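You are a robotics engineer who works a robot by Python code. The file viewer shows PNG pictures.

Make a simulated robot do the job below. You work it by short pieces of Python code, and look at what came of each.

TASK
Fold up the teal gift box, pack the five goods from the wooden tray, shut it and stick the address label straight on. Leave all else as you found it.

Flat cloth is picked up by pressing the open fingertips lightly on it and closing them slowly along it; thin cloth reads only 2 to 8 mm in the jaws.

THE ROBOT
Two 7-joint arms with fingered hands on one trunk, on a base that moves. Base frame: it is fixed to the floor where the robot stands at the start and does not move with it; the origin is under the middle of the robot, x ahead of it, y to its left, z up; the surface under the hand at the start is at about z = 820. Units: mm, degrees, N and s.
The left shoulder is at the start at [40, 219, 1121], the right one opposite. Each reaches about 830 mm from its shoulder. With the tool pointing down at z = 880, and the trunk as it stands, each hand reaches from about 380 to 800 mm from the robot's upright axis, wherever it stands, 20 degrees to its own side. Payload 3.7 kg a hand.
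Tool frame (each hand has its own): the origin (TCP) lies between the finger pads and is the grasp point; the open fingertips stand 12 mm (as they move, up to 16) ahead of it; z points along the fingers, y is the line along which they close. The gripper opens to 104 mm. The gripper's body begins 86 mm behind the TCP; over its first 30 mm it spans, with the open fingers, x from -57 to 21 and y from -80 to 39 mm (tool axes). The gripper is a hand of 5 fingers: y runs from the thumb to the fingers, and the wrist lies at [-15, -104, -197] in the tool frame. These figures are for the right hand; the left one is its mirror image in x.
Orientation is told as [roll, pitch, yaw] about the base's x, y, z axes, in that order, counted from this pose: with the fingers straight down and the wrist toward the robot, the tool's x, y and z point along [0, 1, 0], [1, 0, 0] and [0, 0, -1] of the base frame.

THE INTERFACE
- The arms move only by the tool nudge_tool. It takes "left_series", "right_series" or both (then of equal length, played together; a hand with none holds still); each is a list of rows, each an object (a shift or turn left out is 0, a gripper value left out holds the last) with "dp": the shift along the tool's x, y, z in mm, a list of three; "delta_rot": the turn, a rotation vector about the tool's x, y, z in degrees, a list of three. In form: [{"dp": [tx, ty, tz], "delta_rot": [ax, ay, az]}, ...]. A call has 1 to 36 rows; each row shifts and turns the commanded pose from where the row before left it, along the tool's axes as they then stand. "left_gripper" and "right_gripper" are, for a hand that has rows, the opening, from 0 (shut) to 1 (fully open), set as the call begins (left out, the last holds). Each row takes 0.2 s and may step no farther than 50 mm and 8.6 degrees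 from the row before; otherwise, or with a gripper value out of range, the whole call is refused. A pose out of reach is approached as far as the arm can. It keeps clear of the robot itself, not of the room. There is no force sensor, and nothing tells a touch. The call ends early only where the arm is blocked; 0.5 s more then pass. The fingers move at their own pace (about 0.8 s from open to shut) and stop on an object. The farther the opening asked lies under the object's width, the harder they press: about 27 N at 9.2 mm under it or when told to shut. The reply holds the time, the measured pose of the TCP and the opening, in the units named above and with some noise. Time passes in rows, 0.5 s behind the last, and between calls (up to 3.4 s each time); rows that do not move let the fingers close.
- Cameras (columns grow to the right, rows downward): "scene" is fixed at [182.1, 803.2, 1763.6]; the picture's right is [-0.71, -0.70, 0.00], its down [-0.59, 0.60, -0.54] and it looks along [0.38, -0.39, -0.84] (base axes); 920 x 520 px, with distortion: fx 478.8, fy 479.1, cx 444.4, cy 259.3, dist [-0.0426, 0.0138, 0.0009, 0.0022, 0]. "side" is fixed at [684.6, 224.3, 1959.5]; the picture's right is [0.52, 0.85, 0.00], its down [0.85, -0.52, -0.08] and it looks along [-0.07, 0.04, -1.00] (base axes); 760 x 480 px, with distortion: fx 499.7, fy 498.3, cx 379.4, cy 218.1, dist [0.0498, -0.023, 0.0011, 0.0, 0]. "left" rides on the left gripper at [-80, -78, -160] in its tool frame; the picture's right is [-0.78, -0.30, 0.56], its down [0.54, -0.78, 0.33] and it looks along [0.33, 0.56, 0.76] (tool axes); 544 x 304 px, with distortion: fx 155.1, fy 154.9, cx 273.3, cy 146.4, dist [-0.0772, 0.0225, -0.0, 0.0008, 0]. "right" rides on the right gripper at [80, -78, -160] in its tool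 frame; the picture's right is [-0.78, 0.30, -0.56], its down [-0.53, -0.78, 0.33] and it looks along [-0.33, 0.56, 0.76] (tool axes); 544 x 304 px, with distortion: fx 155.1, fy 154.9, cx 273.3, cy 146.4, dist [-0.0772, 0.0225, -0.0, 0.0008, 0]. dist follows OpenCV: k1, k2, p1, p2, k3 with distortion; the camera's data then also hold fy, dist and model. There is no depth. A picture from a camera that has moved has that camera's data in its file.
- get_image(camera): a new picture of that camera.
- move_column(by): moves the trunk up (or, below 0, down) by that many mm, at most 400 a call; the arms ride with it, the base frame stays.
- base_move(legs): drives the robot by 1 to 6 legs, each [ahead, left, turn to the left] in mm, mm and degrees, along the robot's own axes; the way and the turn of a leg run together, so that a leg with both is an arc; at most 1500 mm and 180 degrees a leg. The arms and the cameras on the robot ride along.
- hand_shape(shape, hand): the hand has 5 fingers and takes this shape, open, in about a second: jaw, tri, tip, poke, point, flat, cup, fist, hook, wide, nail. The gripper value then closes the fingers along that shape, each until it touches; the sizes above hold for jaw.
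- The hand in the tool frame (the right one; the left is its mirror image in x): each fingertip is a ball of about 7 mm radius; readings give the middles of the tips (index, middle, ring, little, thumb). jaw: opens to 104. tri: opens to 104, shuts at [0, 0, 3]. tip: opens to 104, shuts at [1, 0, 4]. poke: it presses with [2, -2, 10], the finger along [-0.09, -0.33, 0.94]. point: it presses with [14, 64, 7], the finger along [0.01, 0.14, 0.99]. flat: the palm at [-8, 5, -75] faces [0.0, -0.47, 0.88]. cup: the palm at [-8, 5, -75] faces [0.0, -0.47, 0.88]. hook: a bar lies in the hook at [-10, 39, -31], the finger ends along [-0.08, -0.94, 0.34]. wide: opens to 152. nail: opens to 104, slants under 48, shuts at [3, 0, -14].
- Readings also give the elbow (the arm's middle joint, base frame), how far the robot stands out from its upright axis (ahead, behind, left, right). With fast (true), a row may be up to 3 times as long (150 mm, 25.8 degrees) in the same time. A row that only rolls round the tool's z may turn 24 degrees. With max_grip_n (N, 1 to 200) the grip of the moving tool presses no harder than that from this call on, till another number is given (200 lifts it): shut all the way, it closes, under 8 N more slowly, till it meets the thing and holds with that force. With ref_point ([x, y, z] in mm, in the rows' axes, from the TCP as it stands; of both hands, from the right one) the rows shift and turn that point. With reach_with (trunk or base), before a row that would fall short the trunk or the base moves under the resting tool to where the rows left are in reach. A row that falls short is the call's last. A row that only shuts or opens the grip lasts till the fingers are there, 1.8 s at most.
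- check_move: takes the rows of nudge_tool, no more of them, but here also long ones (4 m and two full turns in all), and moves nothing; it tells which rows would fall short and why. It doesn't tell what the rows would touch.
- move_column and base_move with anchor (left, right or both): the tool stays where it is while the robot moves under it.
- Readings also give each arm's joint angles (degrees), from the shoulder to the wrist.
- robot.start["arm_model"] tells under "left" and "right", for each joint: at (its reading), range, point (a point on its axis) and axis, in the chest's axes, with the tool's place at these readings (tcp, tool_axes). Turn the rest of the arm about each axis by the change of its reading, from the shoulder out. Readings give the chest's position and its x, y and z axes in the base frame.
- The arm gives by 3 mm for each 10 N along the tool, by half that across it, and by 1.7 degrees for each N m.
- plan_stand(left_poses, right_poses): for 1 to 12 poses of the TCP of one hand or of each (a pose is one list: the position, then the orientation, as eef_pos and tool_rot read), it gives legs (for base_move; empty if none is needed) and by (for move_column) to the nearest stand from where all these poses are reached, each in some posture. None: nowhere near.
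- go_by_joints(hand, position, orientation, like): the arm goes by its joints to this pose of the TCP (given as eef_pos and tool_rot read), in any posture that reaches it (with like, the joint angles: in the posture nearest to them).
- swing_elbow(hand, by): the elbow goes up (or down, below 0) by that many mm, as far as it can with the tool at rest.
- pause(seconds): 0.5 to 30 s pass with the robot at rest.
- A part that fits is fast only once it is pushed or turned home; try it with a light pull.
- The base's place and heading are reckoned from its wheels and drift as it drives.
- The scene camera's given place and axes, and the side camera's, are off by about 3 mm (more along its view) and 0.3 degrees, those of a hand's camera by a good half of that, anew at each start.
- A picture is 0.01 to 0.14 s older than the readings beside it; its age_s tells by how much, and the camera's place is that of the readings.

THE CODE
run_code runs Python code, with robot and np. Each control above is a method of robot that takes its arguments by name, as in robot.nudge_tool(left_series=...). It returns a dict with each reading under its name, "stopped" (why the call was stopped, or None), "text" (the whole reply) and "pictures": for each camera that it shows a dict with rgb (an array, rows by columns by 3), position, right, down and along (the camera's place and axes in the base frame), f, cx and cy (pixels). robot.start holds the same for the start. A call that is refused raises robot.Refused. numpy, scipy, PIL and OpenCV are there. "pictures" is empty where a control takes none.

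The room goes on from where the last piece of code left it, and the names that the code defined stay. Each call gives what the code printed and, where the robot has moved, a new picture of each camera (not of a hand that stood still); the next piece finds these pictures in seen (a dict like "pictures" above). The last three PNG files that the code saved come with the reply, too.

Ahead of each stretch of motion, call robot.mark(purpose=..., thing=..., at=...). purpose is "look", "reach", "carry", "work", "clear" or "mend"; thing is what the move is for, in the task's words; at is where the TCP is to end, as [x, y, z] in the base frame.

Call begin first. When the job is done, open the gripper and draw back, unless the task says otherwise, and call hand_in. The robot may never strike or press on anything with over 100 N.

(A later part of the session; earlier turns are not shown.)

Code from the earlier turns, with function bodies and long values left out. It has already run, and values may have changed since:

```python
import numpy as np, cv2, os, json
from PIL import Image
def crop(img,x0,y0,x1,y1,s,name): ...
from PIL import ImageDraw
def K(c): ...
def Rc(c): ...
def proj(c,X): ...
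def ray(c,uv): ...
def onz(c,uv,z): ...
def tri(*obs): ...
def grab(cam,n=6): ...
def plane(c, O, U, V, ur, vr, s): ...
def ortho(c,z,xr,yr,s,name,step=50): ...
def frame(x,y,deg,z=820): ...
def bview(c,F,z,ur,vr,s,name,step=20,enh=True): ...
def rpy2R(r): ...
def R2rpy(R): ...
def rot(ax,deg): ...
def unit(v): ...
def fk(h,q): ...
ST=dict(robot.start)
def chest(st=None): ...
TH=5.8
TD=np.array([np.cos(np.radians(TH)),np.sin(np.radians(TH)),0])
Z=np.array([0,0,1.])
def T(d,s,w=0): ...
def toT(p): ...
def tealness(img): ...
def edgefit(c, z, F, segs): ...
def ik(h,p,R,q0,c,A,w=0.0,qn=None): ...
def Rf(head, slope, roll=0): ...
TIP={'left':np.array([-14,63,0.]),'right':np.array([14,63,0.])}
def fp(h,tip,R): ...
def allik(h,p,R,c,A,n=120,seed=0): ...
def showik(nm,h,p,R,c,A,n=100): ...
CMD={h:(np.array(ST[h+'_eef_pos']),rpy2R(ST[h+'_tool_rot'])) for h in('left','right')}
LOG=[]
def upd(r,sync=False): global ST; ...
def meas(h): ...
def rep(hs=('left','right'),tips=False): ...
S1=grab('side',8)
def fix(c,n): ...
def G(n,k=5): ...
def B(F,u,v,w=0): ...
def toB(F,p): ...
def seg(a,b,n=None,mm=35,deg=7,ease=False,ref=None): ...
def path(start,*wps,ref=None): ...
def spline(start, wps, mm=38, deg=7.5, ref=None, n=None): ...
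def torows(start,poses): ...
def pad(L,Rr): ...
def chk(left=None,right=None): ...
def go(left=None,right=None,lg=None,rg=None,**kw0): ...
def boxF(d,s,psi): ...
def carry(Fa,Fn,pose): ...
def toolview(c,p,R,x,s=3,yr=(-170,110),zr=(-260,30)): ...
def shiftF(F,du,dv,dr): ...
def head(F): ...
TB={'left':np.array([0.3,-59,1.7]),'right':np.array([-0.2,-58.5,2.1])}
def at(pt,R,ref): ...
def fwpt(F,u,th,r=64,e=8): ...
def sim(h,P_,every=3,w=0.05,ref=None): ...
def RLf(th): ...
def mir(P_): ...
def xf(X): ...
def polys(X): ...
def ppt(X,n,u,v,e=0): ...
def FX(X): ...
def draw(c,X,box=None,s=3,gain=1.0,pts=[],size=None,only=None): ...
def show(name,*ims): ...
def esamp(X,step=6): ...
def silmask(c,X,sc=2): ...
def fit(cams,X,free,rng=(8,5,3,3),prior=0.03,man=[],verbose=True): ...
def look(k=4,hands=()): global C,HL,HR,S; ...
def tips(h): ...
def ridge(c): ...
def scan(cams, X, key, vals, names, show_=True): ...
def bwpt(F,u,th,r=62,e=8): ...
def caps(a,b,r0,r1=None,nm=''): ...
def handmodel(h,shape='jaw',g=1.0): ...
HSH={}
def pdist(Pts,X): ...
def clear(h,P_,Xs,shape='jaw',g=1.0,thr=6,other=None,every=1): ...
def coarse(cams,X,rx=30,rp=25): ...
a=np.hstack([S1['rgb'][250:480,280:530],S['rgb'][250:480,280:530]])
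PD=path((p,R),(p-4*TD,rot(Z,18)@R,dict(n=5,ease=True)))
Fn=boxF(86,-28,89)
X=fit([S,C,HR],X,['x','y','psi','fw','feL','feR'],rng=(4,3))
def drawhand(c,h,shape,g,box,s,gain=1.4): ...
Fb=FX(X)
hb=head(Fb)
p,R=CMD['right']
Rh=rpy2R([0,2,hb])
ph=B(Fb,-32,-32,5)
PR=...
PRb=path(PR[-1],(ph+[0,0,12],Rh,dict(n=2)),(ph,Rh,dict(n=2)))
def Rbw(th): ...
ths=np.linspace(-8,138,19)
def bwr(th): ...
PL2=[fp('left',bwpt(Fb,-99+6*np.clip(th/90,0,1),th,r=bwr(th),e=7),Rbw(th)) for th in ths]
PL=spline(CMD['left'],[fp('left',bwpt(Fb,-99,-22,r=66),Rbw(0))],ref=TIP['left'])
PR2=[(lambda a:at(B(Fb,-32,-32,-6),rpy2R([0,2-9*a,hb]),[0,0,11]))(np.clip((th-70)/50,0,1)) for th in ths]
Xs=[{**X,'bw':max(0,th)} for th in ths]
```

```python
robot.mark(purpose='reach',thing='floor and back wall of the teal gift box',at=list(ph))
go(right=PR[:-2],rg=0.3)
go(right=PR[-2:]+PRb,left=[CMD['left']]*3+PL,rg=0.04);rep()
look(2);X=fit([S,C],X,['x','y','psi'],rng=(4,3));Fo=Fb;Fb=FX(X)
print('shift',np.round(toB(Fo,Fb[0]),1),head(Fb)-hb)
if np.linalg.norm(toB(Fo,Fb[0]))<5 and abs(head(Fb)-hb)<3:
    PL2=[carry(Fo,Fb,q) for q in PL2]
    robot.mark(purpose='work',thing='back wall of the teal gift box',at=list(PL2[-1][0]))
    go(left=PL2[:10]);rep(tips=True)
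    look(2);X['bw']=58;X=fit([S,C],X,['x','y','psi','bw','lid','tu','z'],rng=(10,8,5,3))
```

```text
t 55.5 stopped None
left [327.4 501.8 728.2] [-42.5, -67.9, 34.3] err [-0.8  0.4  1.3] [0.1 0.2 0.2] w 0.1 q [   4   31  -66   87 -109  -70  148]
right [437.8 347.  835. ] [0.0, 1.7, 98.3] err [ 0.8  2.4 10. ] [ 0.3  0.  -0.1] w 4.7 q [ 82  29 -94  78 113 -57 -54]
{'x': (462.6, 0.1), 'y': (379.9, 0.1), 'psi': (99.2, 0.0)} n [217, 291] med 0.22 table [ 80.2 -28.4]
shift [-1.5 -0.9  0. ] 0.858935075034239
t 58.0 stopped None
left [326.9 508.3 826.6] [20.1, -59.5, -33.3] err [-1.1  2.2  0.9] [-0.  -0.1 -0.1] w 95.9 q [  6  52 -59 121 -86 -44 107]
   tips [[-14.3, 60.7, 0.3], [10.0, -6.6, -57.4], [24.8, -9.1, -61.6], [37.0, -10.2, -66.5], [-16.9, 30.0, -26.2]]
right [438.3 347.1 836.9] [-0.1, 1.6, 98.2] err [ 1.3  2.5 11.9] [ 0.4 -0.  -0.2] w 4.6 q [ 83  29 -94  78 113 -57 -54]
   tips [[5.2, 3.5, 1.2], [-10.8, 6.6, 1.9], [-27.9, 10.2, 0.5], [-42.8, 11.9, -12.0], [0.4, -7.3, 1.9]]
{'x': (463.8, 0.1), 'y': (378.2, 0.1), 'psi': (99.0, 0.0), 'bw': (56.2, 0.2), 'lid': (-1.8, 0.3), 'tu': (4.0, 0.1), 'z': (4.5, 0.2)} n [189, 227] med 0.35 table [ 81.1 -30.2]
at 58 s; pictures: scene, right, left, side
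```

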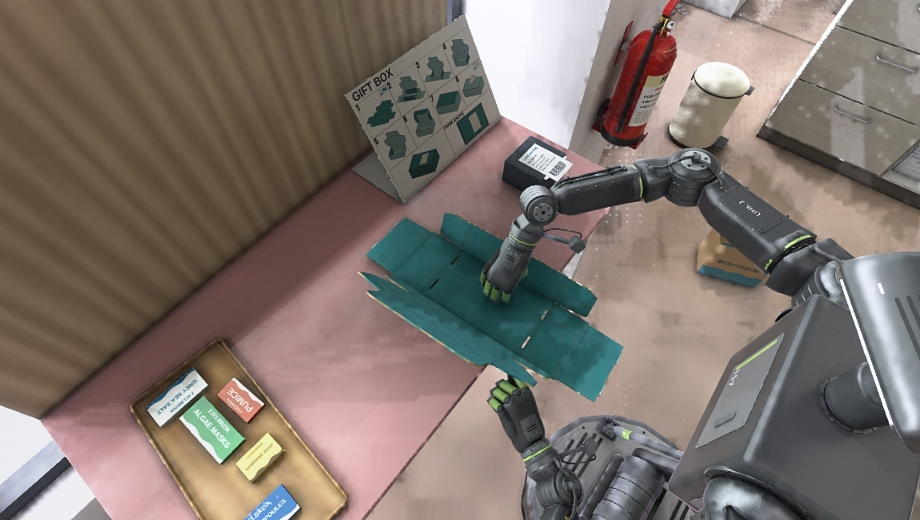

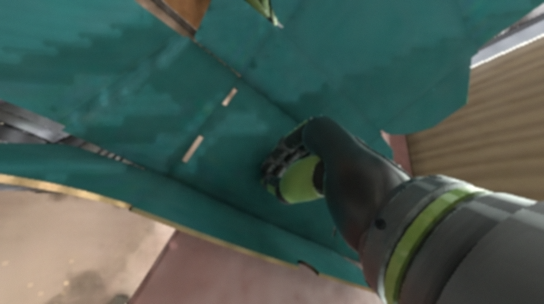

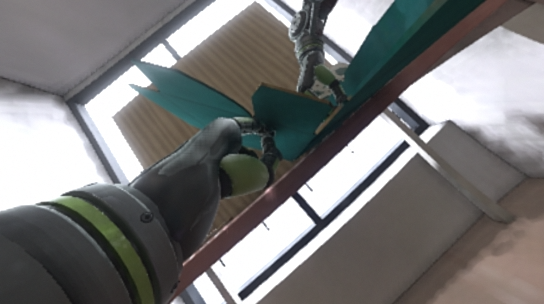

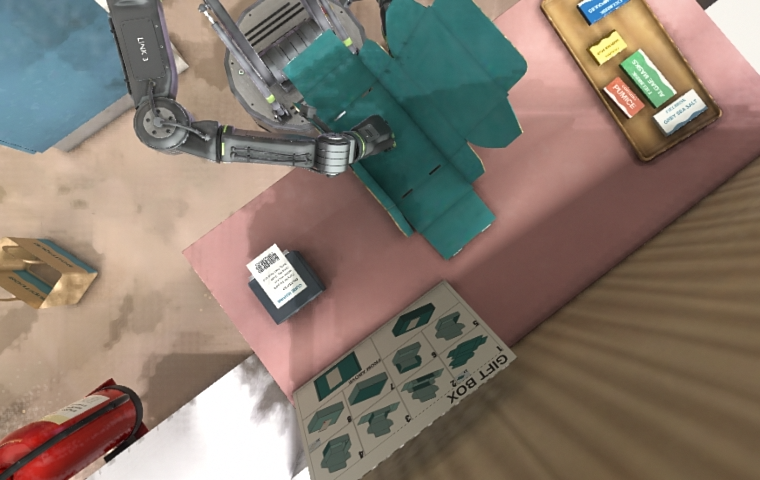

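```python
p0,R0_=CMD['right'];tipc=p0+R0_@np.array([0,0,11])
PR2=[at(tipc+[0,0,1.0*a],rpy2R([0,2-9*a,hb]),[0,0,11]) for a in np.clip((ths-80)/45,0,1)]
go(left=PL2[10:18],right=PR2[10:18]);rep(tips=True)
look(2);X.update(bw=125,lid=0,tu=0,z=0)
X=fit([S,C],X,['x','y','psi'],rng=(6,4,3));X=fit([S,C],X,['x','y','psi','bw','lid'],rng=(12,8,5,3))
print(ths[17],toB(FX(X),tips('left')[0]))
show('a.png',draw(S,X,size=450),draw(C,X,size=450))
```

```text
t 60.2 stopped None
left [342.6 465.7 851.5] [38.2, -31.0, -59.2] err [-0.4  0.4  4.4] [-0.4 -0.4  0.1] w 0.3 q [ 35  54 -74 133 -24 -42  44]
   tips [[-12.8, 66.3, -1.6], [10.0, -6.6, -57.4], [24.8, -9.1, -61.6], [37.0, -10.2, -66.5], [-16.9, 30.0, -26.2]]
right [439.5 344.4 836. ] [0.0, -7.0, 98.2] err [ 2.3  1.5 10.1] [ 0.   0.  -0.2] w 4.7 q [ 77  33 -88  78 119 -56 -62]
   tips [[5.8, 8.3, 4.2], [-10.7, 9.3, 3.7], [-27.9, 10.2, 0.5], [-42.8, 11.9, -12.0], [1.4, -6.8, 2.8]]
{'x': (462.7, 0.1), 'y': (380.0, 0.1), 'psi': (99.2, 0.0)} n [183, 241] med 0.19 table [ 80.3 -28.3]
{'x': (463.1, 0.1), 'y': (380.0, 0.1), 'psi': (99.2, 0.0), 'bw': (116.1, 0.7), 'lid': (15.5, 1.2)} n [185, 239] med 0.19 table [ 80.6 -28.2]
129.88888888888889 [-93.31383444  43.75734711  59.93978467]
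at 60 s; pictures: scene, right, left, side, a.png
```

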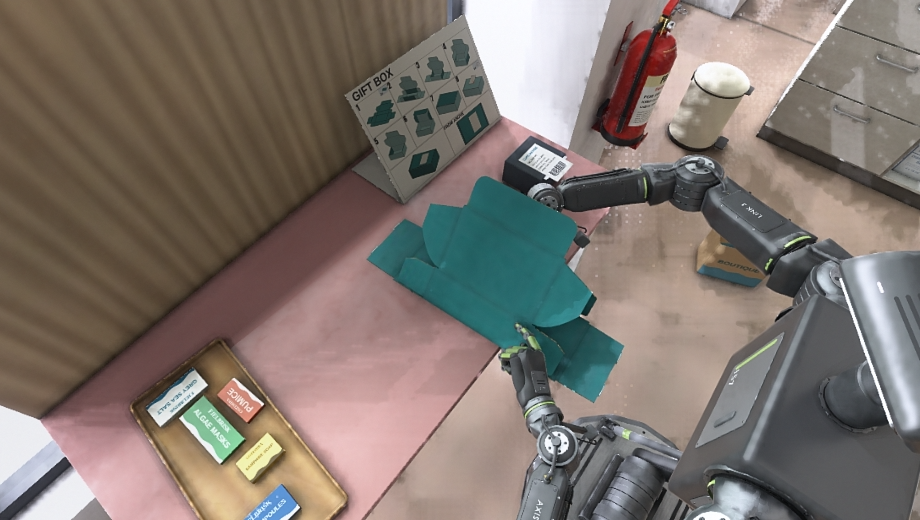

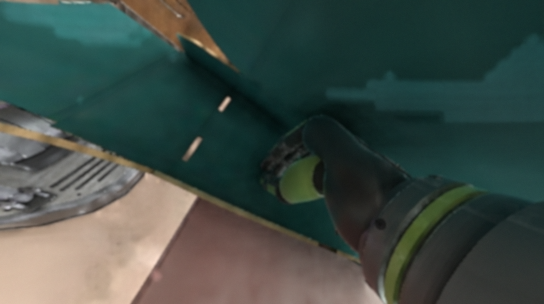

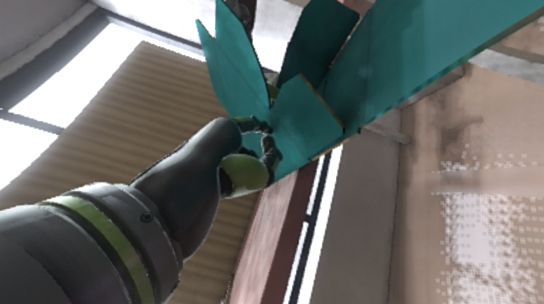

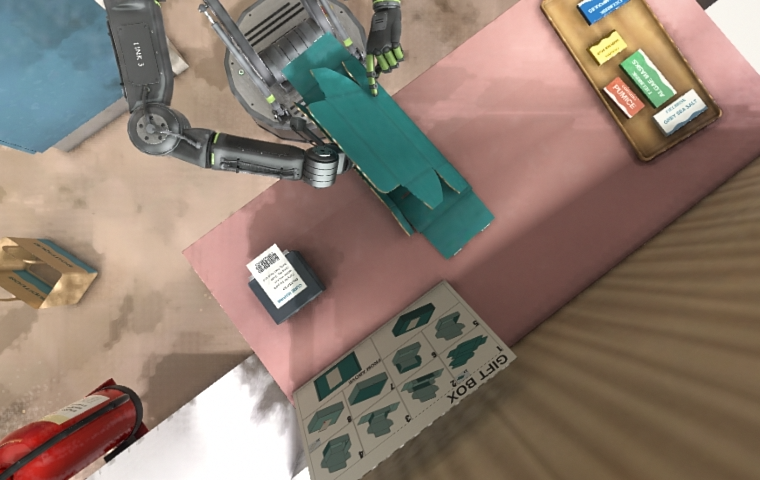

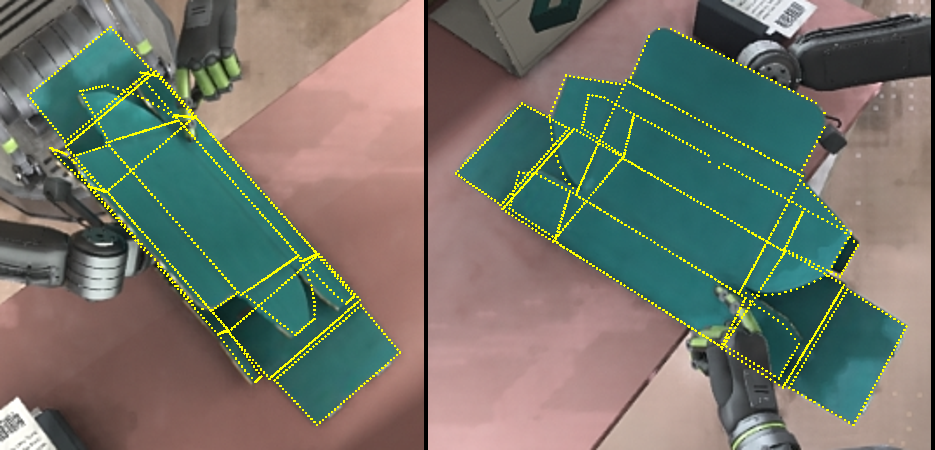

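```python
Fb=FX({**X,'x':462.7,'y':380.0,'psi':99.2});hb=head(Fb)
PL=[fp('left',bwpt(Fb,-93,th,r=60,e=7),Rbw(135)) for th in(135,140,140)]
go(left=PL);rep(['left'],True)
t=toB(Fb,tips('left')[0]);print(t,np.degrees(np.arctan2(t[2]-1,t[1]-78)+np.arcsin(8/np.hypot(t[2]-1,t[1]-78))))
Re0=Rf(hb-90-15,25,10)
PL=spline(CMD['left'],[fp('left',bwpt(Fb,-100,115,r=60),Rbw(125)),fp('left',bwpt(Fb,-115,85,r=56),Rf(hb-90-25,24,22)),fp('left',bwpt(Fb,-160,55,r=48,e=12),Re0)],mm=25,ref=TIP['left'])
robot.mark(purpose='reach',thing='back left ear of the teal gift box',at=list(PL[-1][0]))
go(left=PL);rep()
look(3,('left','right'));X.update(bw=68,lid=-3)
X=fit([S,C],X,['x','y','psi'],rng=(4,3));X=fit([S,C,HR],X,['bw','lid','tf'],rng=(12,8,5,3))
show('a.png',draw(S,X,size=450),draw(C,X,size=450))
```

```text
t 61.3 stopped None
left [343.7 459.3 851.8] [38.7, -29.7, -60.5] err [-1.2  0.8  8.6] [-1.5 -1.1 -0.2] w 95.8 q [ 37  53 -75 133 -21 -42  41]
   tips [[-11.0, 61.7, 0.5], [10.0, -6.6, -57.4], [24.8, -9.1, -61.6], [37.0, -10.2, -66.5], [-16.9, 30.0, -26.2]]
[-92.70580242  40.7928489   56.05668639] 130.9653930250357
t 63.7 stopped None
left [239.8 497.7 820.1] [11.4, -37.5, -16.9] err [-1.   1.1  2.6] [-0.1 -0.2  0.1] w 0.3 q [  7  52 -72 143 -52 -68  71]
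right [437.7 347.8 835.3] [-0.3, -7.1, 98.3] err [0.5 4.9 9.4] [ 0.1 -0.3 -0.1] w 6.9 q [ 77  33 -88  78 119 -56 -62]
{'x': (463.1, 0.1), 'y': (378.2, 0.1), 'psi': (99.3, 0.0)} n [113, 155] med 0.32 table [ 80.5 -30.1]
{'bw': (57.7, 0.4), 'lid': (17.4, 0.5), 'tf': (-88.7, 2.7)} n [133, 198, 66] med 0.33 table [ 80.5 -30.1]
at 64 s; pictures: scene, left, side, a.png
```

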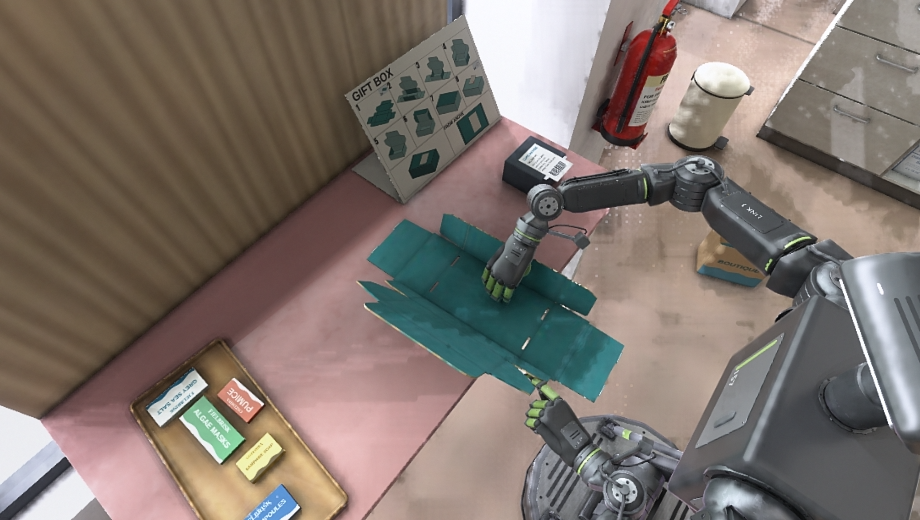

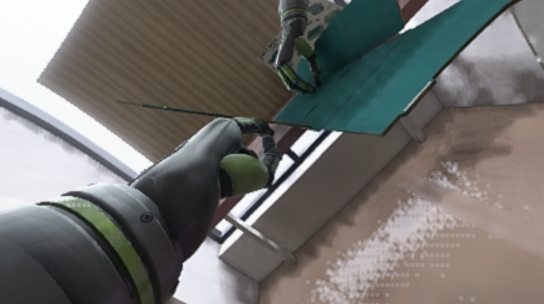

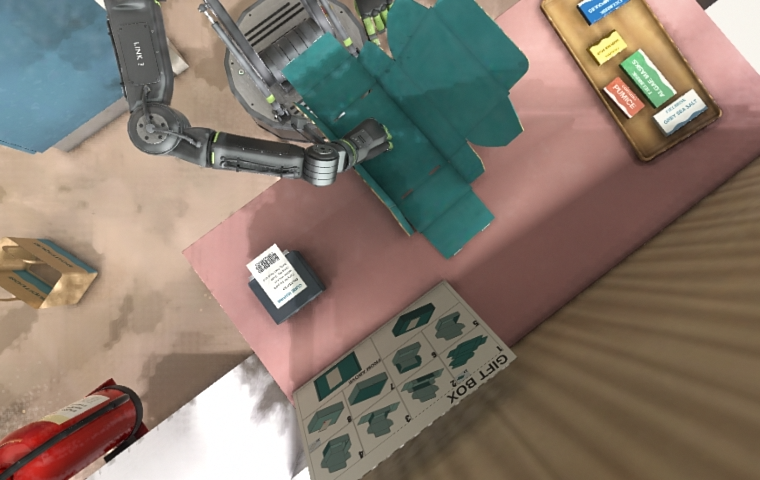

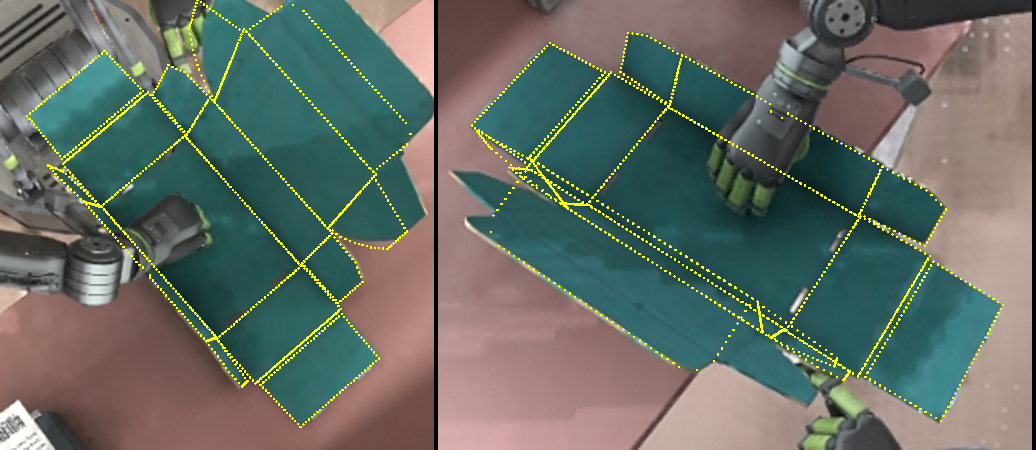

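```python
X.update(bw=57,lid=0,tf=0)
X=fit([S,C],X,['x','y','psi','bw','lid'],rng=(8,5,3))
X=fit([S,C,HR,HL],X,['bw','lid','tf','sfL','sfR','beL','beR','fw','feL','feR'],rng=(5,4,3),prior=0.1)
Fb=FX(X);t=toB(Fb,tips('left')[0]);print(t,np.degrees(np.arctan2(t[2]-1,t[1]-78)+np.arcsin(8/np.hypot(t[2]-1,t[1]-78))),ST['left_fingertips'][0])
clear('left',[meas('left')],X,'point',thr=10)
show('a.png',draw(S,X,size=450),draw(HL,X,box=[90,0,544,200],s=2.2))
```

```text
{'x': (463.2, 0.1), 'y': (377.9, 0.1), 'psi': (99.4, 0.0), 'bw': (56.3, 0.3), 'lid': (-0.7, 0.3)} n [192, 259] med 0.36 table [ 80.5 -30.4]
{'bw': (56.4, 0.4), 'lid': (-1.6, 0.5), 'tf': (2.5, 0.4), 'sfL': (0.6, 0.6), 'sfR': (-0.6, 0.4), 'beL': (5.2, 0.8), 'beR': (1.8, 0.7), 'fw': (75.2, 0.1), 'feL': (-4.1, 0.4), 'feR': (-6.7, 0.3)} n [191, 257, 104, 66] med 0.35 table [ 80.5 -30.4]
[-160.14855455  120.00095193   35.54589818] 47.89658946327526 [-13.4, 62.7, 0.8]
l 0 index-beL 5
at 64 s; pictures: a.png
```

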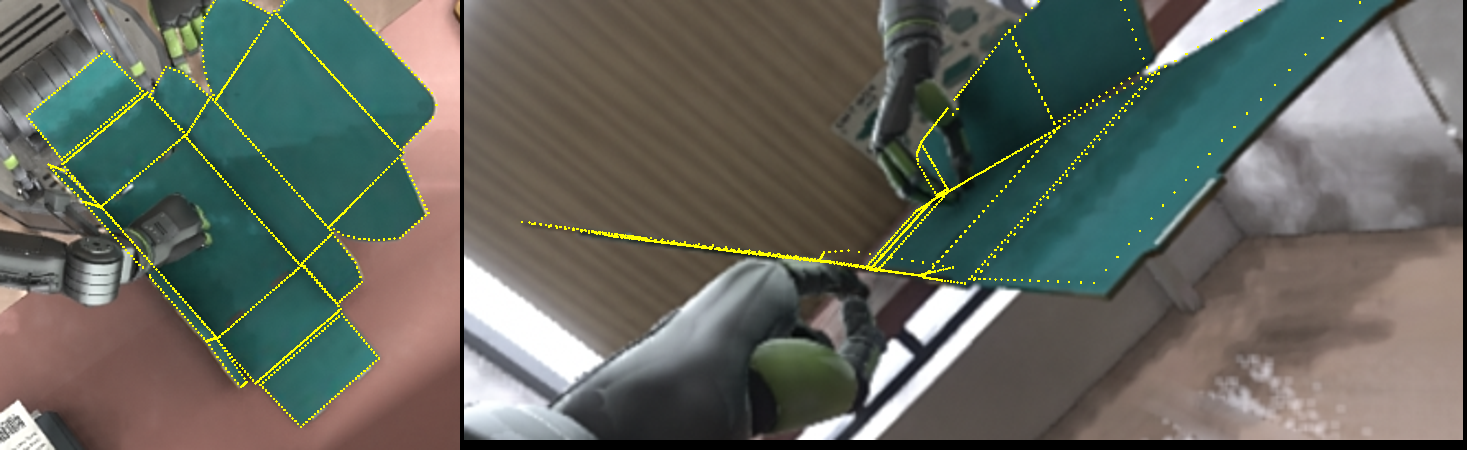

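```python
for l in LOG[-5:]:
    p=np.array(l['right_eef_pos']);print(l['t'],np.round(toB(Fb,p),1),l['right_tool_rot'],l['right_joint angles'],l['right_fingertips'][1],l['right_fingertips'][3])
Y=fit([S,C,HL],X,['owL','iwL'],rng=(8,5,3),prior=0.1)
for th in(122,126,130,134):
    print(th,end=' ');clear('right',[meas('right')],{**X,'bw':th,'lid':0,'tf':0},g=0,thr=9.5)
```

```text
55.5 [-30.1 -26.4  15. ] [0.0, 1.7, 98.3] [82.3, 29.3, -94.0, 77.8, 113.3, -57.2, -53.9] [-11.7, 8.8, 3.2] [-42.8, 11.9, -12.0]
58.0 [-29.6 -26.3  16.9] [-0.1, 1.6, 98.2] [82.6, 29.3, -93.8, 77.9, 113.4, -57.3, -53.8] [-10.8, 6.6, 1.9] [-42.8, 11.9, -12.0]
60.2 [-28.8 -29.2  16. ] [0.0, -7.0, 98.2] [77.2, 32.8, -88.4, 77.5, 118.7, -55.8, -61.8] [-10.7, 9.3, 3.7] [-42.8, 11.9, -12.0]
61.3 [-30.9 -28.2  14.9] [0.0, -7.3, 98.0] [76.9, 32.9, -88.2, 77.4, 119.0, -55.7, -62.1] [-10.9, 10.3, 4.9] [-42.8, 11.9, -12.0]
63.7 [-30.  -25.6  15.3] [-0.3, -7.1, 98.3] [77.3, 32.7, -88.4, 77.7, 118.7, -55.6, -61.6] [-11.0, 9.2, 3.2] [-42.8, 11.9, -12.0]
{'owL': (-1.2, 0.6), 'iwL': (0.2, 1.7)} n [192, 250, 66] med 0.34 table [ 80.5 -30.4]
122 r 0 thumbtip-fl 2; little-lid 4; thumbtip-table 4
126 r 0 thumbtip-fl 2; little-lid -5; thumbtip-table 4
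130 r 0 thumbtip-fl 2; little-bw 5; palm-lid -12; wrist-tf -4; thumbtip-table 4
134 r 0 thumbtip-fl 2; index-bw 0; palm-lid -14; wrist-tf -25; thumbtip-table 4
at 64 s; pictures: none, as the robot has not moved
```

```python
def hookpose(F,x):
    ut,vt,be,ep,ro=x[:5];R=rpy2R([0,-ep,head(F)-be]);R=R@rot([0,1,0],ro)
    return at(B(F,ut,vt,9),R,TB['right'])
A1,n1=handmodel('right','jaw',1.0);fing=np.array([n.startswith(('index','middle','ring','little')) for n in n1])
Xh={**X,'bw':86,'lid':0,'tf':0,'beR':-4,'sfR':0}
Mh=xf(Xh)
def hookeval(x,full=False):
    p,R=hookpose(Fb,x);W=p+A1[:,:3]@R.T;D=pdist(W,Xh)
    cl={n:(D[n]-A1[:,3])[n1!='thumbtip'].min() for n in('lid','sfR','bw','fw','feR','tf','fl','owR','beR')}
    q=(W-Mh['beR'][1])@Mh['beR'][0]   # ear frame: u, v(78+r), e (inner +)
    beh=fing&(q[:,2]<0)&(q[:,0]<192)&(q[:,0]>130)
    top=np.interp(q[:,0],[122,172,197.5],[159,156,143]);depth=np.where(beh,top-q[:,1],-20)
    near=np.where(beh&(depth>-3),D['beR']-A1[:,3],30).min()
    hookd=np.where(beh&(q[:,2]>-28),depth,-20).max()
    cam=toB(Fb,W[n1=='cam'][0])
    if full:return {k:round(v,1) for k,v in cl.items()},round(near,1),round(hookd,1),np.round(cam)
    c=x[0]*0.2+sum(max(0,6-cl[n])**2 for n in('lid','sfR','bw','fw','feR','tf','fl','owR'))+max(0,-cl['beR'])**2*3+near**2+max(0,16-hookd)**2*.5+max(0,5-cam[0])**2*.02*(cam[1]>-100)
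    return c
from scipy.optimize import minimize
rg=np.random.default_rng(1);res=[]
for i in range(10):
    x0=np.array([rg.uniform(90,130),rg.uniform(-15,15),rg.uniform(5,40),rg.uniform(15,30),rg.uniform(-30,30)])
    r=minimize(hookeval,x0,method='Nelder-Mead',options=dict(initial_simplex=np.vstack([x0,x0+np.diag([10,8,8,5,10])]),maxfev=250));res.append((r.fun,r.x))
for f,x in sorted(res,key=lambda a:a[0])[:5]:print(round(f,1),np.round(x),hookeval(x,True))
```

```text
27.9 [130.   8.  26.  16.   9.] ({'lid': np.float64(38.6), 'sfR': np.float64(5.9), 'bw': np.float64(36.9), 'fw': np.float64(46.7), 'feR': np.float64(47.1), 'tf': np.float64(115.2), 'fl': np.float64(5.9), 'owR': np.float64(4.7), 'beR': np.float64(-0.2)}, np.float64(0.3), np.float64(33.1), array([ 52., -28., 169.]))
28.4 [129.  10.  25.  19.  19.] ({'lid': np.float64(49.3), 'sfR': np.float64(11.6), 'bw': np.float64(42.7), 'fw': np.float64(40.2), 'feR': np.float64(33.9), 'tf': np.float64(130.7), 'fl': np.float64(5.6), 'owR': np.float64(4.4), 'beR': np.float64(0.1)}, np.float64(0.1), np.float64(28.6), array([ 77., -51., 172.]))
35.0 [160.  -5.  15.  18.  18.] ({'lid': np.float64(66.7), 'sfR': np.float64(27.5), 'bw': np.float64(56.8), 'fw': np.float64(68.6), 'feR': np.float64(42.9), 'tf': np.float64(143.0), 'fl': np.float64(30.6), 'owR': np.float64(4.3), 'beR': np.float64(-0.1)}, np.float64(0.2), np.float64(24.6), array([116., -70., 173.]))
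48.5 [125.   9.  38.   9.   5.] ({'lid': np.float64(41.3), 'sfR': np.float64(9.3), 'bw': np.float64(37.8), 'fw': np.float64(63.1), 'feR': np.float64(63.6), 'tf': np.float64(78.2), 'fl': np.float64(4.9), 'owR': np.float64(4.9), 'beR': np.float64(-2.6)}, np.float64(-0.2), np.float64(14.9), array([ 45.,  14., 172.]))
125.5 [169. -11.  16.  25. -38.] ({'lid': np.float64(16.1), 'sfR': np.float64(1.8), 'bw': np.float64(14.8), 'fw': np.float64(8.8), 'feR': np.float64(43.7), 'tf': np.float64(121.2), 'fl': np.float64(28.5), 'owR': np.float64(3.1), 'beR': np.float64(-3.6)}, np.float64(-3.4), np.float64(10.6), array([ -1., -16.,  73.]))
at 64 s; pictures: none, as the robot has not moved
```

```python
X.update(bw=56.3,lid=-1,tf=1,sfL=0,sfR=0,beL=3,beR=2,owL=-1);Fb=FX(X);hb=head(Fb)
def resync(h,n=3):
    pass
p,R=CMD['right']
Rs=Rf(hb,50,0);tipS=B(Fb,-58,-78-2.5-8.5,9.5)
hov=fp('right',B(Fb,-55,-82,118),Rf(hb,54,0))
PR=spline((p,R),[(B(Fb,-34,-35,70),R),(B(Fb,-38,-75,112),rpy2R([0,-8,hb])),hov])
PRb=spline(hov,[fp('right',B(Fb,-57,-116,88),Rs),fp('right',B(Fb,-58,-108,35),Rs),fp('right',tipS,Rs)],mm=28,ref=TIP['right'])
clear('right',PR,X,g=0,thr=6);clear('right',[hov]+PRb,X,'point',thr=6)
def Rbw2(th):
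    a=np.clip((th-56)/94,0,1);return Rf(hb-90-22-8*np.sin(np.pi*a*.8),15+22*a,12+25*a)
ths=np.r_[np.linspace(52,142,10),148,152]
PL2=[fp('left',bwpt(Fb,-100+42*np.clip((th-56)/60,0,1),th,r=62,e=7.5),Rbw2(th)) for th in ths]
PL=spline(CMD['left'],[fp('left',bwpt(Fb,-104,49,r=60),Rbw2(56))],ref=TIP['left'],n=3)
Xs=[{**X,'bw':max(56,th)} for th in ths]
clear('left',PL,X,'point',thr=2);clear('left',PL2,Xs,'point',thr=-1,other=([PRb[-1]],'point',0))
clear('right',[PRb[-1]]*3,Xs[-3:],'point',thr=8)
r=chk(left=PL+PL2,right=PR+PRb)
```

```text
r 5 indextip-fl 6; indextip-fw 1; indextip-table 2
r 0 indextip-fl 6; indextip-fw 1; indextip-table 2
r 1 indextip-fl 6; indextip-fw 1; indextip-table 2
r 2 indextip-fl 6; indextip-fw 1; indextip-table 2
every row is in reach
left fingertips at the last pose, as now bent (base frame): [[402.0, 396.0, 858.0], [342.0, 457.0, 896.0], [347.0, 467.0, 907.0], [351.0, 475.0, 916.0], [365.0, 414.0, 869.0]]
right fingertips at the last pose, as now bent (base frame): [[437.0, 231.0, 814.0], [454.0, 234.0, 814.0], [471.0, 237.0, 818.0], [486.0, 238.0, 830.0], [446.0, 213.0, 811.0]]
at 64 s; pictures: scene, side
```

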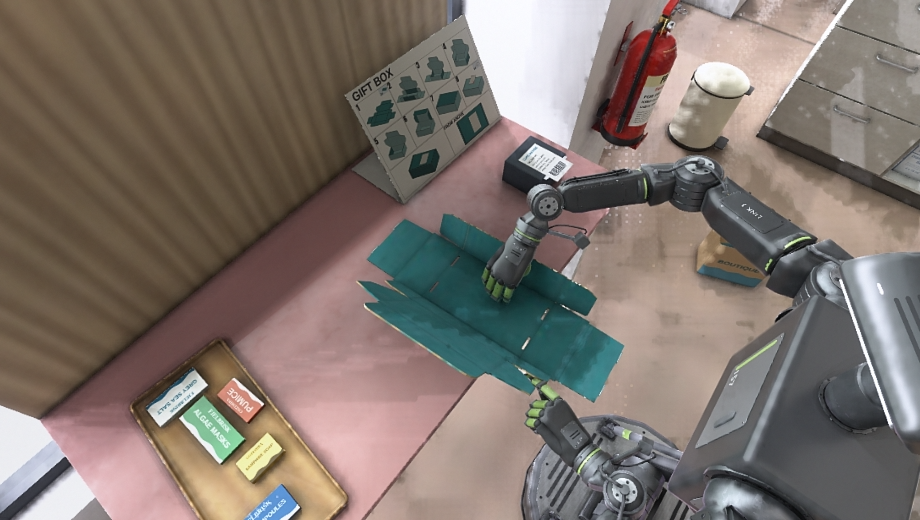

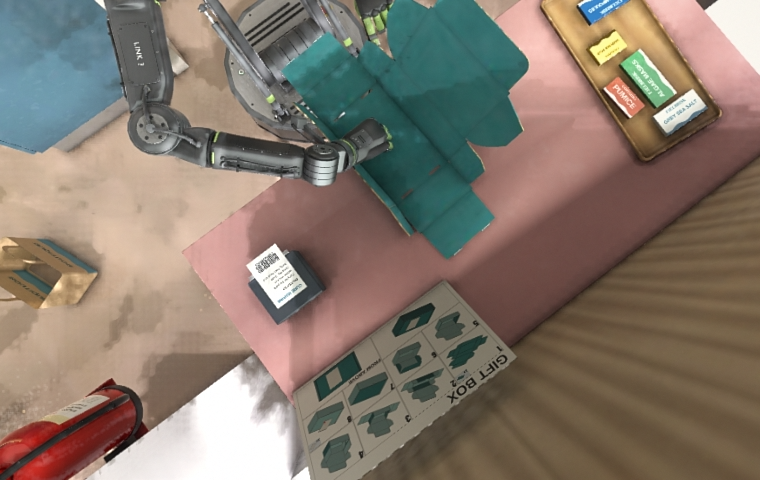

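```python
robot.mark(purpose='reach',thing='front wall of the teal gift box',at=list(PRb[-1][0]))
go(right=PR)
upd(robot.hand_shape(shape='point',hand='right'))
go(right=PRb,left=[CMD['left']]*3+PL);rep()
robot.mark(purpose='work',thing='back wall of the teal gift box',at=list(PL2[-1][0]))
go(left=PL2[:-1]);rep(tips=True)
look(2);X.update(bw=146,lid=0)
X=fit([S,C],X,['x','y','psi'],rng=(8,5,3));X=fit([S,C],X,['x','y','psi','bw'],rng=(8,5,3))
t=toB(FX(X),tips('left')[0]);print(t,np.degrees(np.arctan2(t[2]-1,t[1]-78)+np.arcsin(8/np.hypot(t[2]-1,t[1]-78))))
```

```text
t 69.3 stopped None
left [305.7 515.9 819.6] [17.1, -46.2, -28.5] err [-0.4 -0.5  1.5] [ 0.2  0.3 -0.1] w 0.3 q [ 12  58 -67 131 -60 -49  86]
right [444.4 223.3 815.6] [0.0, -13.0, 99.2] err [0.1 0.9 0.5] [-0.2 -0.  -0.2] w 0.0 q [ 70  46 -82  73 129 -65 -83]
t 72.0 stopped None
left [373.3 454.8 855. ] [30.3, -18.8, -51.3] err [1.3 1.2 7.5] [-0.6 -0.7  0.3] w 96.0 q [ 55  46 -81 130   5 -58  35]
   tips [[-9.1, 62.7, -0.7], [10.0, -6.6, -57.4], [24.8, -9.1, -61.6], [37.0, -10.2, -66.5], [-16.9, 30.0, -26.2]]
right [444.  221.2 817.2] [-0.1, -13.0, 99.2] err [-0.3 -1.2  2.1] [-0.2 -0.1 -0.2] w 96.1 q [ 70  46 -82  73 130 -66 -83]
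   tips [[13.9, 59.8, 1.2], [-9.2, -7.0, -56.2], [-23.9, -9.2, -61.7], [-37.5, -10.3, -67.1], [18.0, 31.9, -27.2]]
{'x': (492.0, 0.2), 'y': (364.4, 0.1), 'psi': (87.2, 0.1)} n [93, 149] med 0.19 table [107.8 -46.8]
{'x': (490.1, 0.1), 'y': (363.2, 0.1), 'psi': (86.3, 0.0), 'bw': (139.1, 0.1)} n [174, 216] med 0.14 table [105.8 -47.8]
[-87.66466673  33.51328919  51.43193464] 138.24808503819128
at 73 s; pictures: scene, right, left, side
```

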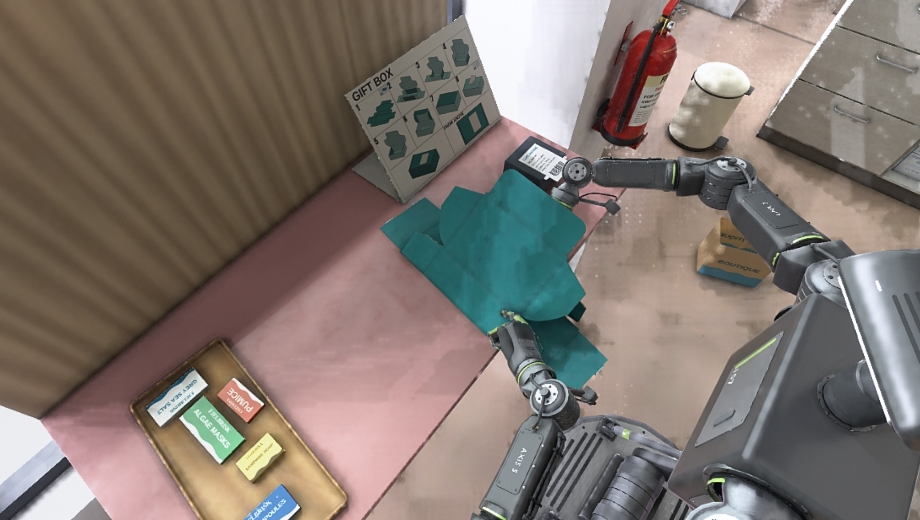

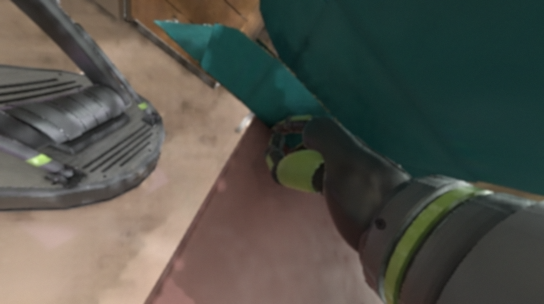

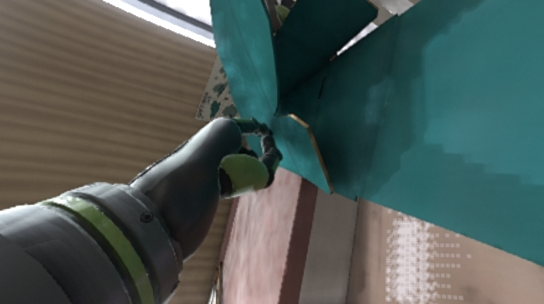

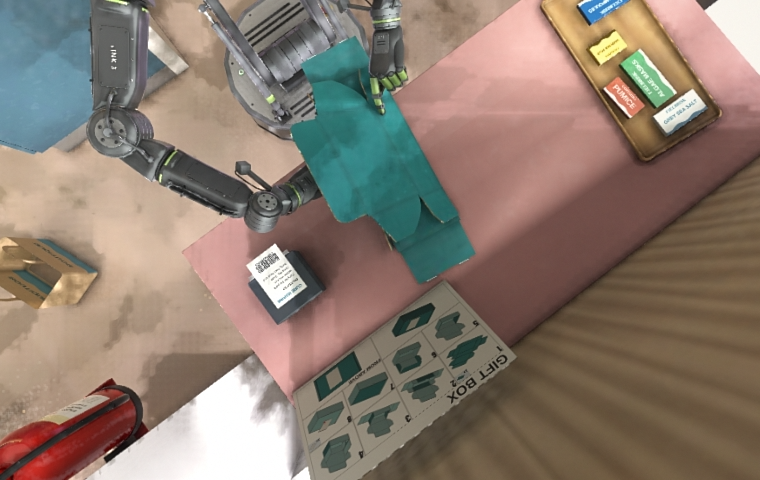

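```python
Fo=Fb;Fb=FX(X);hb=head(Fb)
Rc_=CMD['left'][1]
Re0=Rf(hb-90-8,30,5)
PL=spline(CMD['left'],[fp('left',bwpt(Fb,-88,128,r=64,e=9),Rc_),fp('left',bwpt(Fb,-92,100,r=60,e=9),Rf(hb-90-14,32,25)),fp('left',bwpt(Fb,-108,70,r=52,e=11),Rf(hb-90-12,30,12)),fp('left',bwpt(Fb,-160,50,r=42,e=12),Re0)],mm=25,ref=TIP['left'])
clear('left',PL[-3:],{**X,'bw':62},'point',thr=5)
robot.mark(purpose='reach',thing='back left ear of the teal gift box',at=list(PL[-1][0]))
go(left=PL);rep()
look(3,('left','right'));X.update(bw=62,lid=-1)
X=fit([S,C],X,['x','y','psi','bw'],rng=(12,8,5,3))
X=fit([S,C,HR,HL],X,['x','y','psi','bw','lid','beL','beR','fw','feL','feR'],rng=(5,4,3),prior=0.1)
clear('left',[meas('left')],X,'point',thr=15)
```

```text
l 0 index-bw -1; index-beL -7
l 1 index-beL 1
t 74.7 stopped None
left [290.  516.6 811.8] [4.9, -33.1, -16.9] err [-0.8  0.  -0.4] [-0.2 -0.1  0. ] w 96.0 q [ 20  59 -70 139 -32 -57  76]
right [443.9 223.4 814.8] [0.0, -13.0, 99.2] err [-0.4  1.  -0.3] [-0.2 -0.  -0.2] w 96.1 q [ 70  46 -82  73 129 -65 -83]
{'x': (483.4, 0.1), 'y': (380.5, 0.1), 'psi': (88.6, 0.0), 'bw': (69.0, 0.0)} n [233, 239] med 0.46 table [100.9 -29.8]
{'x': (482.8, 0.1), 'y': (379.2, 0.1), 'psi': (88.5, 0.0), 'bw': (67.4, 0.2), 'lid': (1.2, 0.2), 'beL': (1.1, 0.2), 'beR': (0.2, 0.4), 'fw': (77.4, 0.1), 'feL': (-6.5, 0.4), 'feR': (-5.9, 0.4)} n [238, 234, 126, 182] med 0.39 table [100.2 -31.1]
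l 0 index-beL 2
at 75 s; pictures: scene, left, side
```

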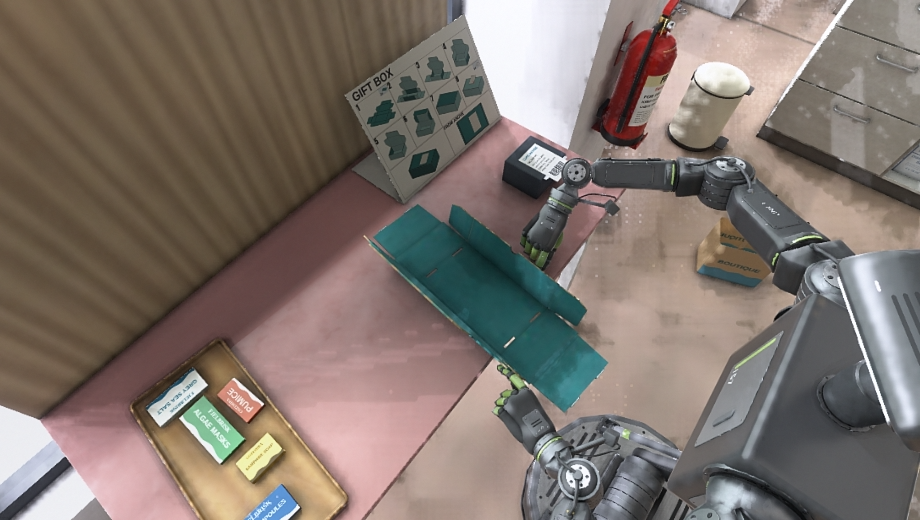

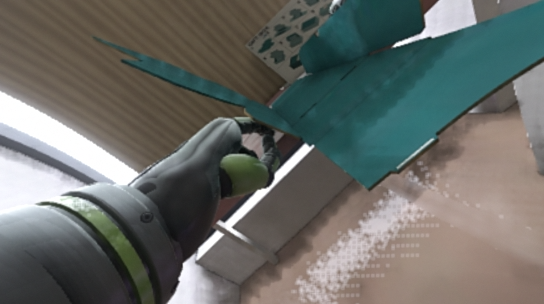

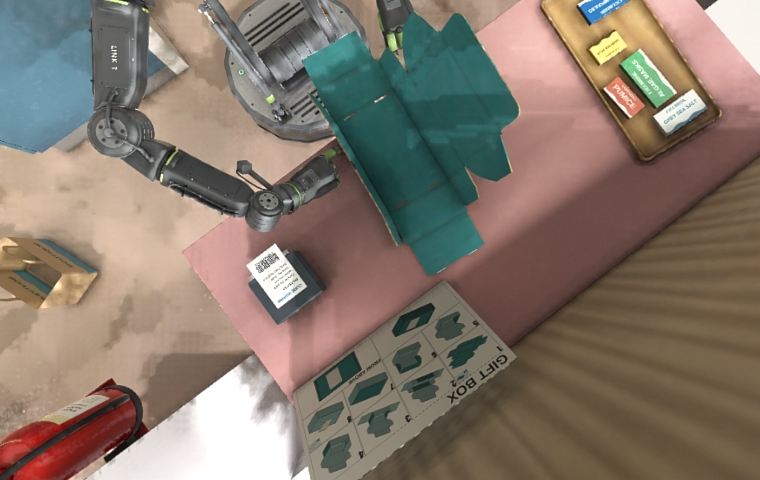

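```python
X.update(x=483.2,y=380.2,psi=88.55,bw=68,lid=0,fw=76);Fb=FX(X);hb=head(Fb)
Rp=rpy2R([0,-14,hb]);pp=ppt(X,'fw',8,-78-48);up=-Rp[:,2]
hov=(pp+62*up+[0,0,2],Rp)
p,R=CMD['right']
PR=spline((p,R),[(p-14*Fb[2]+[0,0,45],R),(hov[0]-32*Fb[2]-[0,0,8],Rp),hov])
clear('right',PR,X,'point',thr=6);clear('right',[hov],X,'jaw',1,thr=6)
PRb=path(hov,(pp,Rp,dict(n=4,ease=True)))
PL=spline(CMD['left'],[fp('left',T(-75,175,55),Rf(TH-25,38,5)),fp('left',T(-45,265,75),Rf(TH-50,45,5))],ref=TIP['left'])
clear('left',PL,X,'point',thr=6)
d0,s0,_=toT(Fb[0]);psi0=hb-TH
N=11;PD=[];Xs=[]
for i in range(1,N+1):
    t=i/N;a=1-(1-t)**3;b=0.5*t+0.5*t*t*(3-2*t)
    Fn=boxF(d0+(85-d0)*a,s0+(-15-s0)*b,psi0+(42-psi0)*b);q=carry(Fb,Fn,(pp,Rp));PD.append((q[0],rot(Z,-6*min(1,t*3))@q[1]));Xs.append({**X,'x':Fn[0][0],'y':Fn[0][1],'psi':head(Fn)})
clear('left',[PL[-1]]*N,Xs,'point',thr=20)
r=chk(left=PL,right=PR+PRb+PD)
```

```text
left hand would fall short: row 2, 3 (row 2: joint 4 at its end (1 is at the shoulder); short by 29.0 mm and 3.0 degrees; another posture of the arm reaches the last pose; with reach_with the robot looks for a place from which the rows are in reach)
left fingertips at the last pose, as now bent (base frame): [[308.0, 660.0, 897.0], [268.0, 736.0, 931.0], [277.0, 749.0, 936.0], [284.0, 758.0, 941.0], [278.0, 685.0, 912.0]]
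right fingertips at the last pose, as now bent (base frame): [[448.0, 373.0, 883.0], [404.0, 301.0, 922.0], [411.0, 288.0, 926.0], [418.0, 277.0, 931.0], [418.0, 351.0, 902.0]]
at 75 s; pictures: scene, side
```

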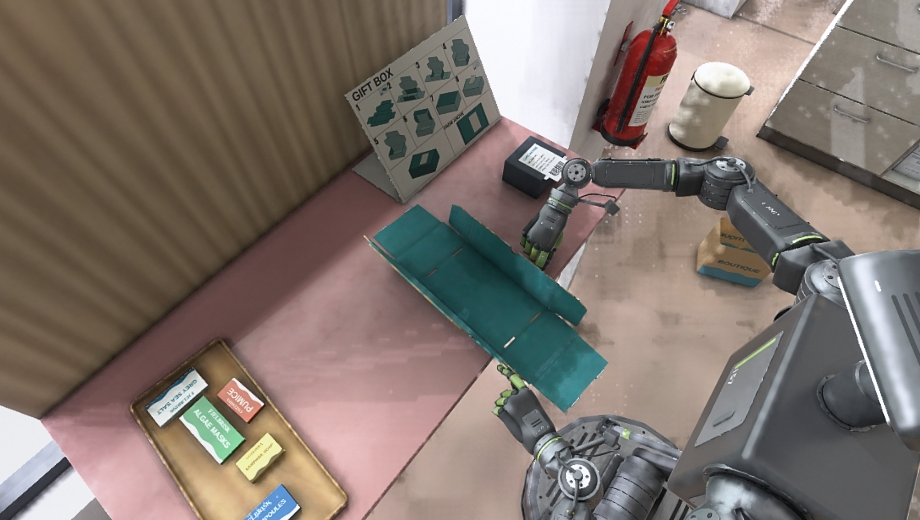

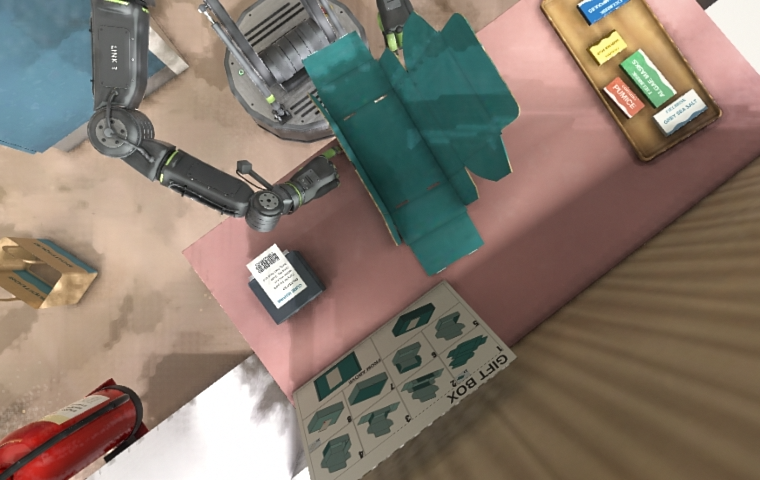

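```python
robot.mark(purpose='reach',thing='front wall of the teal gift box',at=list(pp))
r=upd(robot.move_column(by=85,anchor='both'));rep();print(ST['chest position'])
PL=spline(CMD['left'],[fp('left',T(-40,180,38),Rf(TH-30,36,5)),fp('left',T(15,285,55),Rf(TH-50,42,5))],ref=TIP['left'])
clear('left',PL,X,'point',thr=6);clear('left',[PL[-1]]*N,Xs,'point',thr=20)
r=chk(left=PL,right=PR+PRb+PD)
```

```text
t 76.6 stopped None
left [289.8 517.4 811.7] [5.1, -33.0, -17.1] err [-1.   0.8 -0.5] [-0.1 -0.  -0.1] w 96.0 q [ 14  54 -73 124 -47 -50  88]
right [443.3 221.8 815.1] [0.1, -13.0, 99.3] err [-1.  -0.6 -0. ] [-0.2  0.1 -0.1] w 96.1 q [ 62  41 -84  63 131 -63 -94]
[-72.1, 348.6, 1205.4]
every row is in reach
left fingertips at the last pose, as now bent (base frame): [[365.0, 686.0, 876.0], [324.0, 764.0, 906.0], [332.0, 776.0, 911.0], [339.0, 786.0, 916.0], [334.0, 712.0, 889.0]]
right fingertips at the last pose, as now bent (base frame): [[447.0, 373.0, 883.0], [403.0, 301.0, 922.0], [411.0, 288.0, 926.0], [417.0, 278.0, 931.0], [417.0, 352.0, 902.0]]
at 77 s; pictures: scene, side
```

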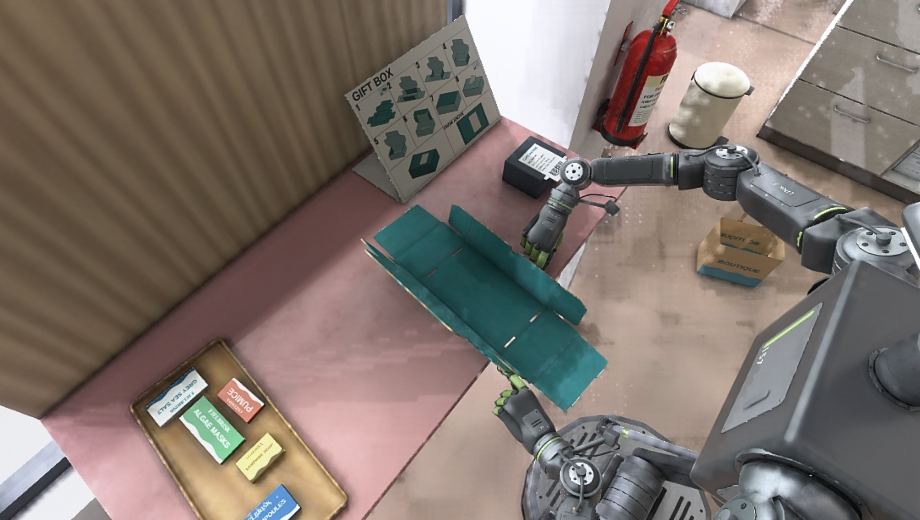

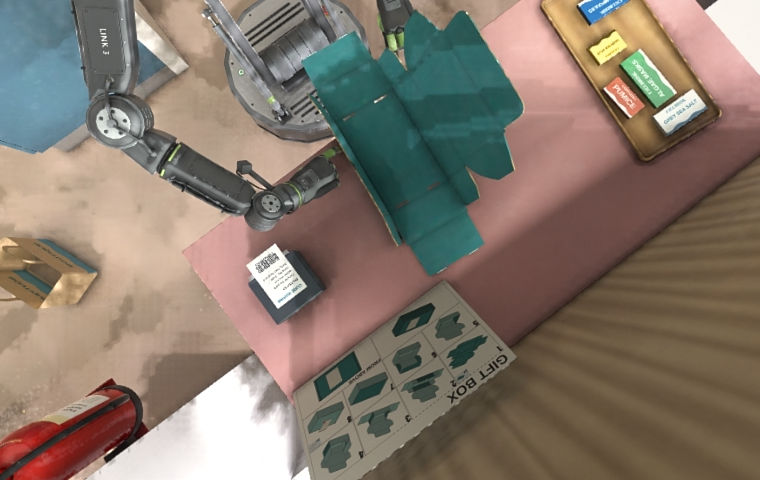

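```python
go(left=PL,right=PR)
upd(robot.hand_shape(shape='jaw',hand='right'))
go(right=PRb,rg=0.3)
go(right=[CMD['right']],rg=0)
robot.mark(purpose='carry',thing='teal gift box',at=list(PD[-1][0]))
go(right=PD);rep(tips=True)
look(3,('left','right'));X={**Xs[-1],'bw':64}
X=coarse([S,C],X,10,6);X=fit([S,C],X,['x','y','psi','bw'],rng=(8,5,3))
X=fit([S,C,HL],X,['x','y','psi','bw','lid','beL','beR','fw','feL','feR'],rng=(5,4,3),prior=0.1)
```

```text
t 86.6 stopped None
left [337.1 738.9 854.1] [3.8, -21.2, -49.0] err [-0.7  0.   0.8] [-0.2  0.  -0.1] w 96.0 q [  7  70 -25  91 -51  40  98]
   tips [[-14.2, 62.4, -0.2], [10.0, -6.6, -57.4], [24.8, -9.1, -61.6], [37.0, -10.2, -66.5], [-16.9, 30.0, -26.2]]
right [410.8 322.  867.4] [0.2, -14.1, 41.6] err [-1.   0.1 -0.2] [ 0.2  0.1 -0.2] w 0.1 q [ 59  46 -86 113  26 -42  52]
   tips [[8.6, 2.3, 3.3], [-11.8, 3.5, 3.9], [-28.5, 3.0, -0.5], [-42.3, 5.3, -12.2], [-0.8, 2.7, 0.1]]
{'x': (490.7, 0.3), 'y': (440.4, 0.5), 'psi': (88.7, 0.1), 'bw': (60.6, 0.2)} n [75, 19] med 0.48 table [114.2  29. ]
{'x': (490.1, 0.2), 'y': (440.8, 0.4), 'psi': (88.3, 0.1), 'bw': (63.5, 0.5), 'lid': (-4.0, 0.6), 'beL': (6.9, 0.6), 'beR': (26.8, 0.9), 'fw': (80.9, 0.3), 'feL': (-6.5, 5.0), 'feR': (-1.4, 0.5)} n [159, 25, 6] med 0.41 table [113.7  29.4]
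at 88 s; pictures: scene, right, left, side
```

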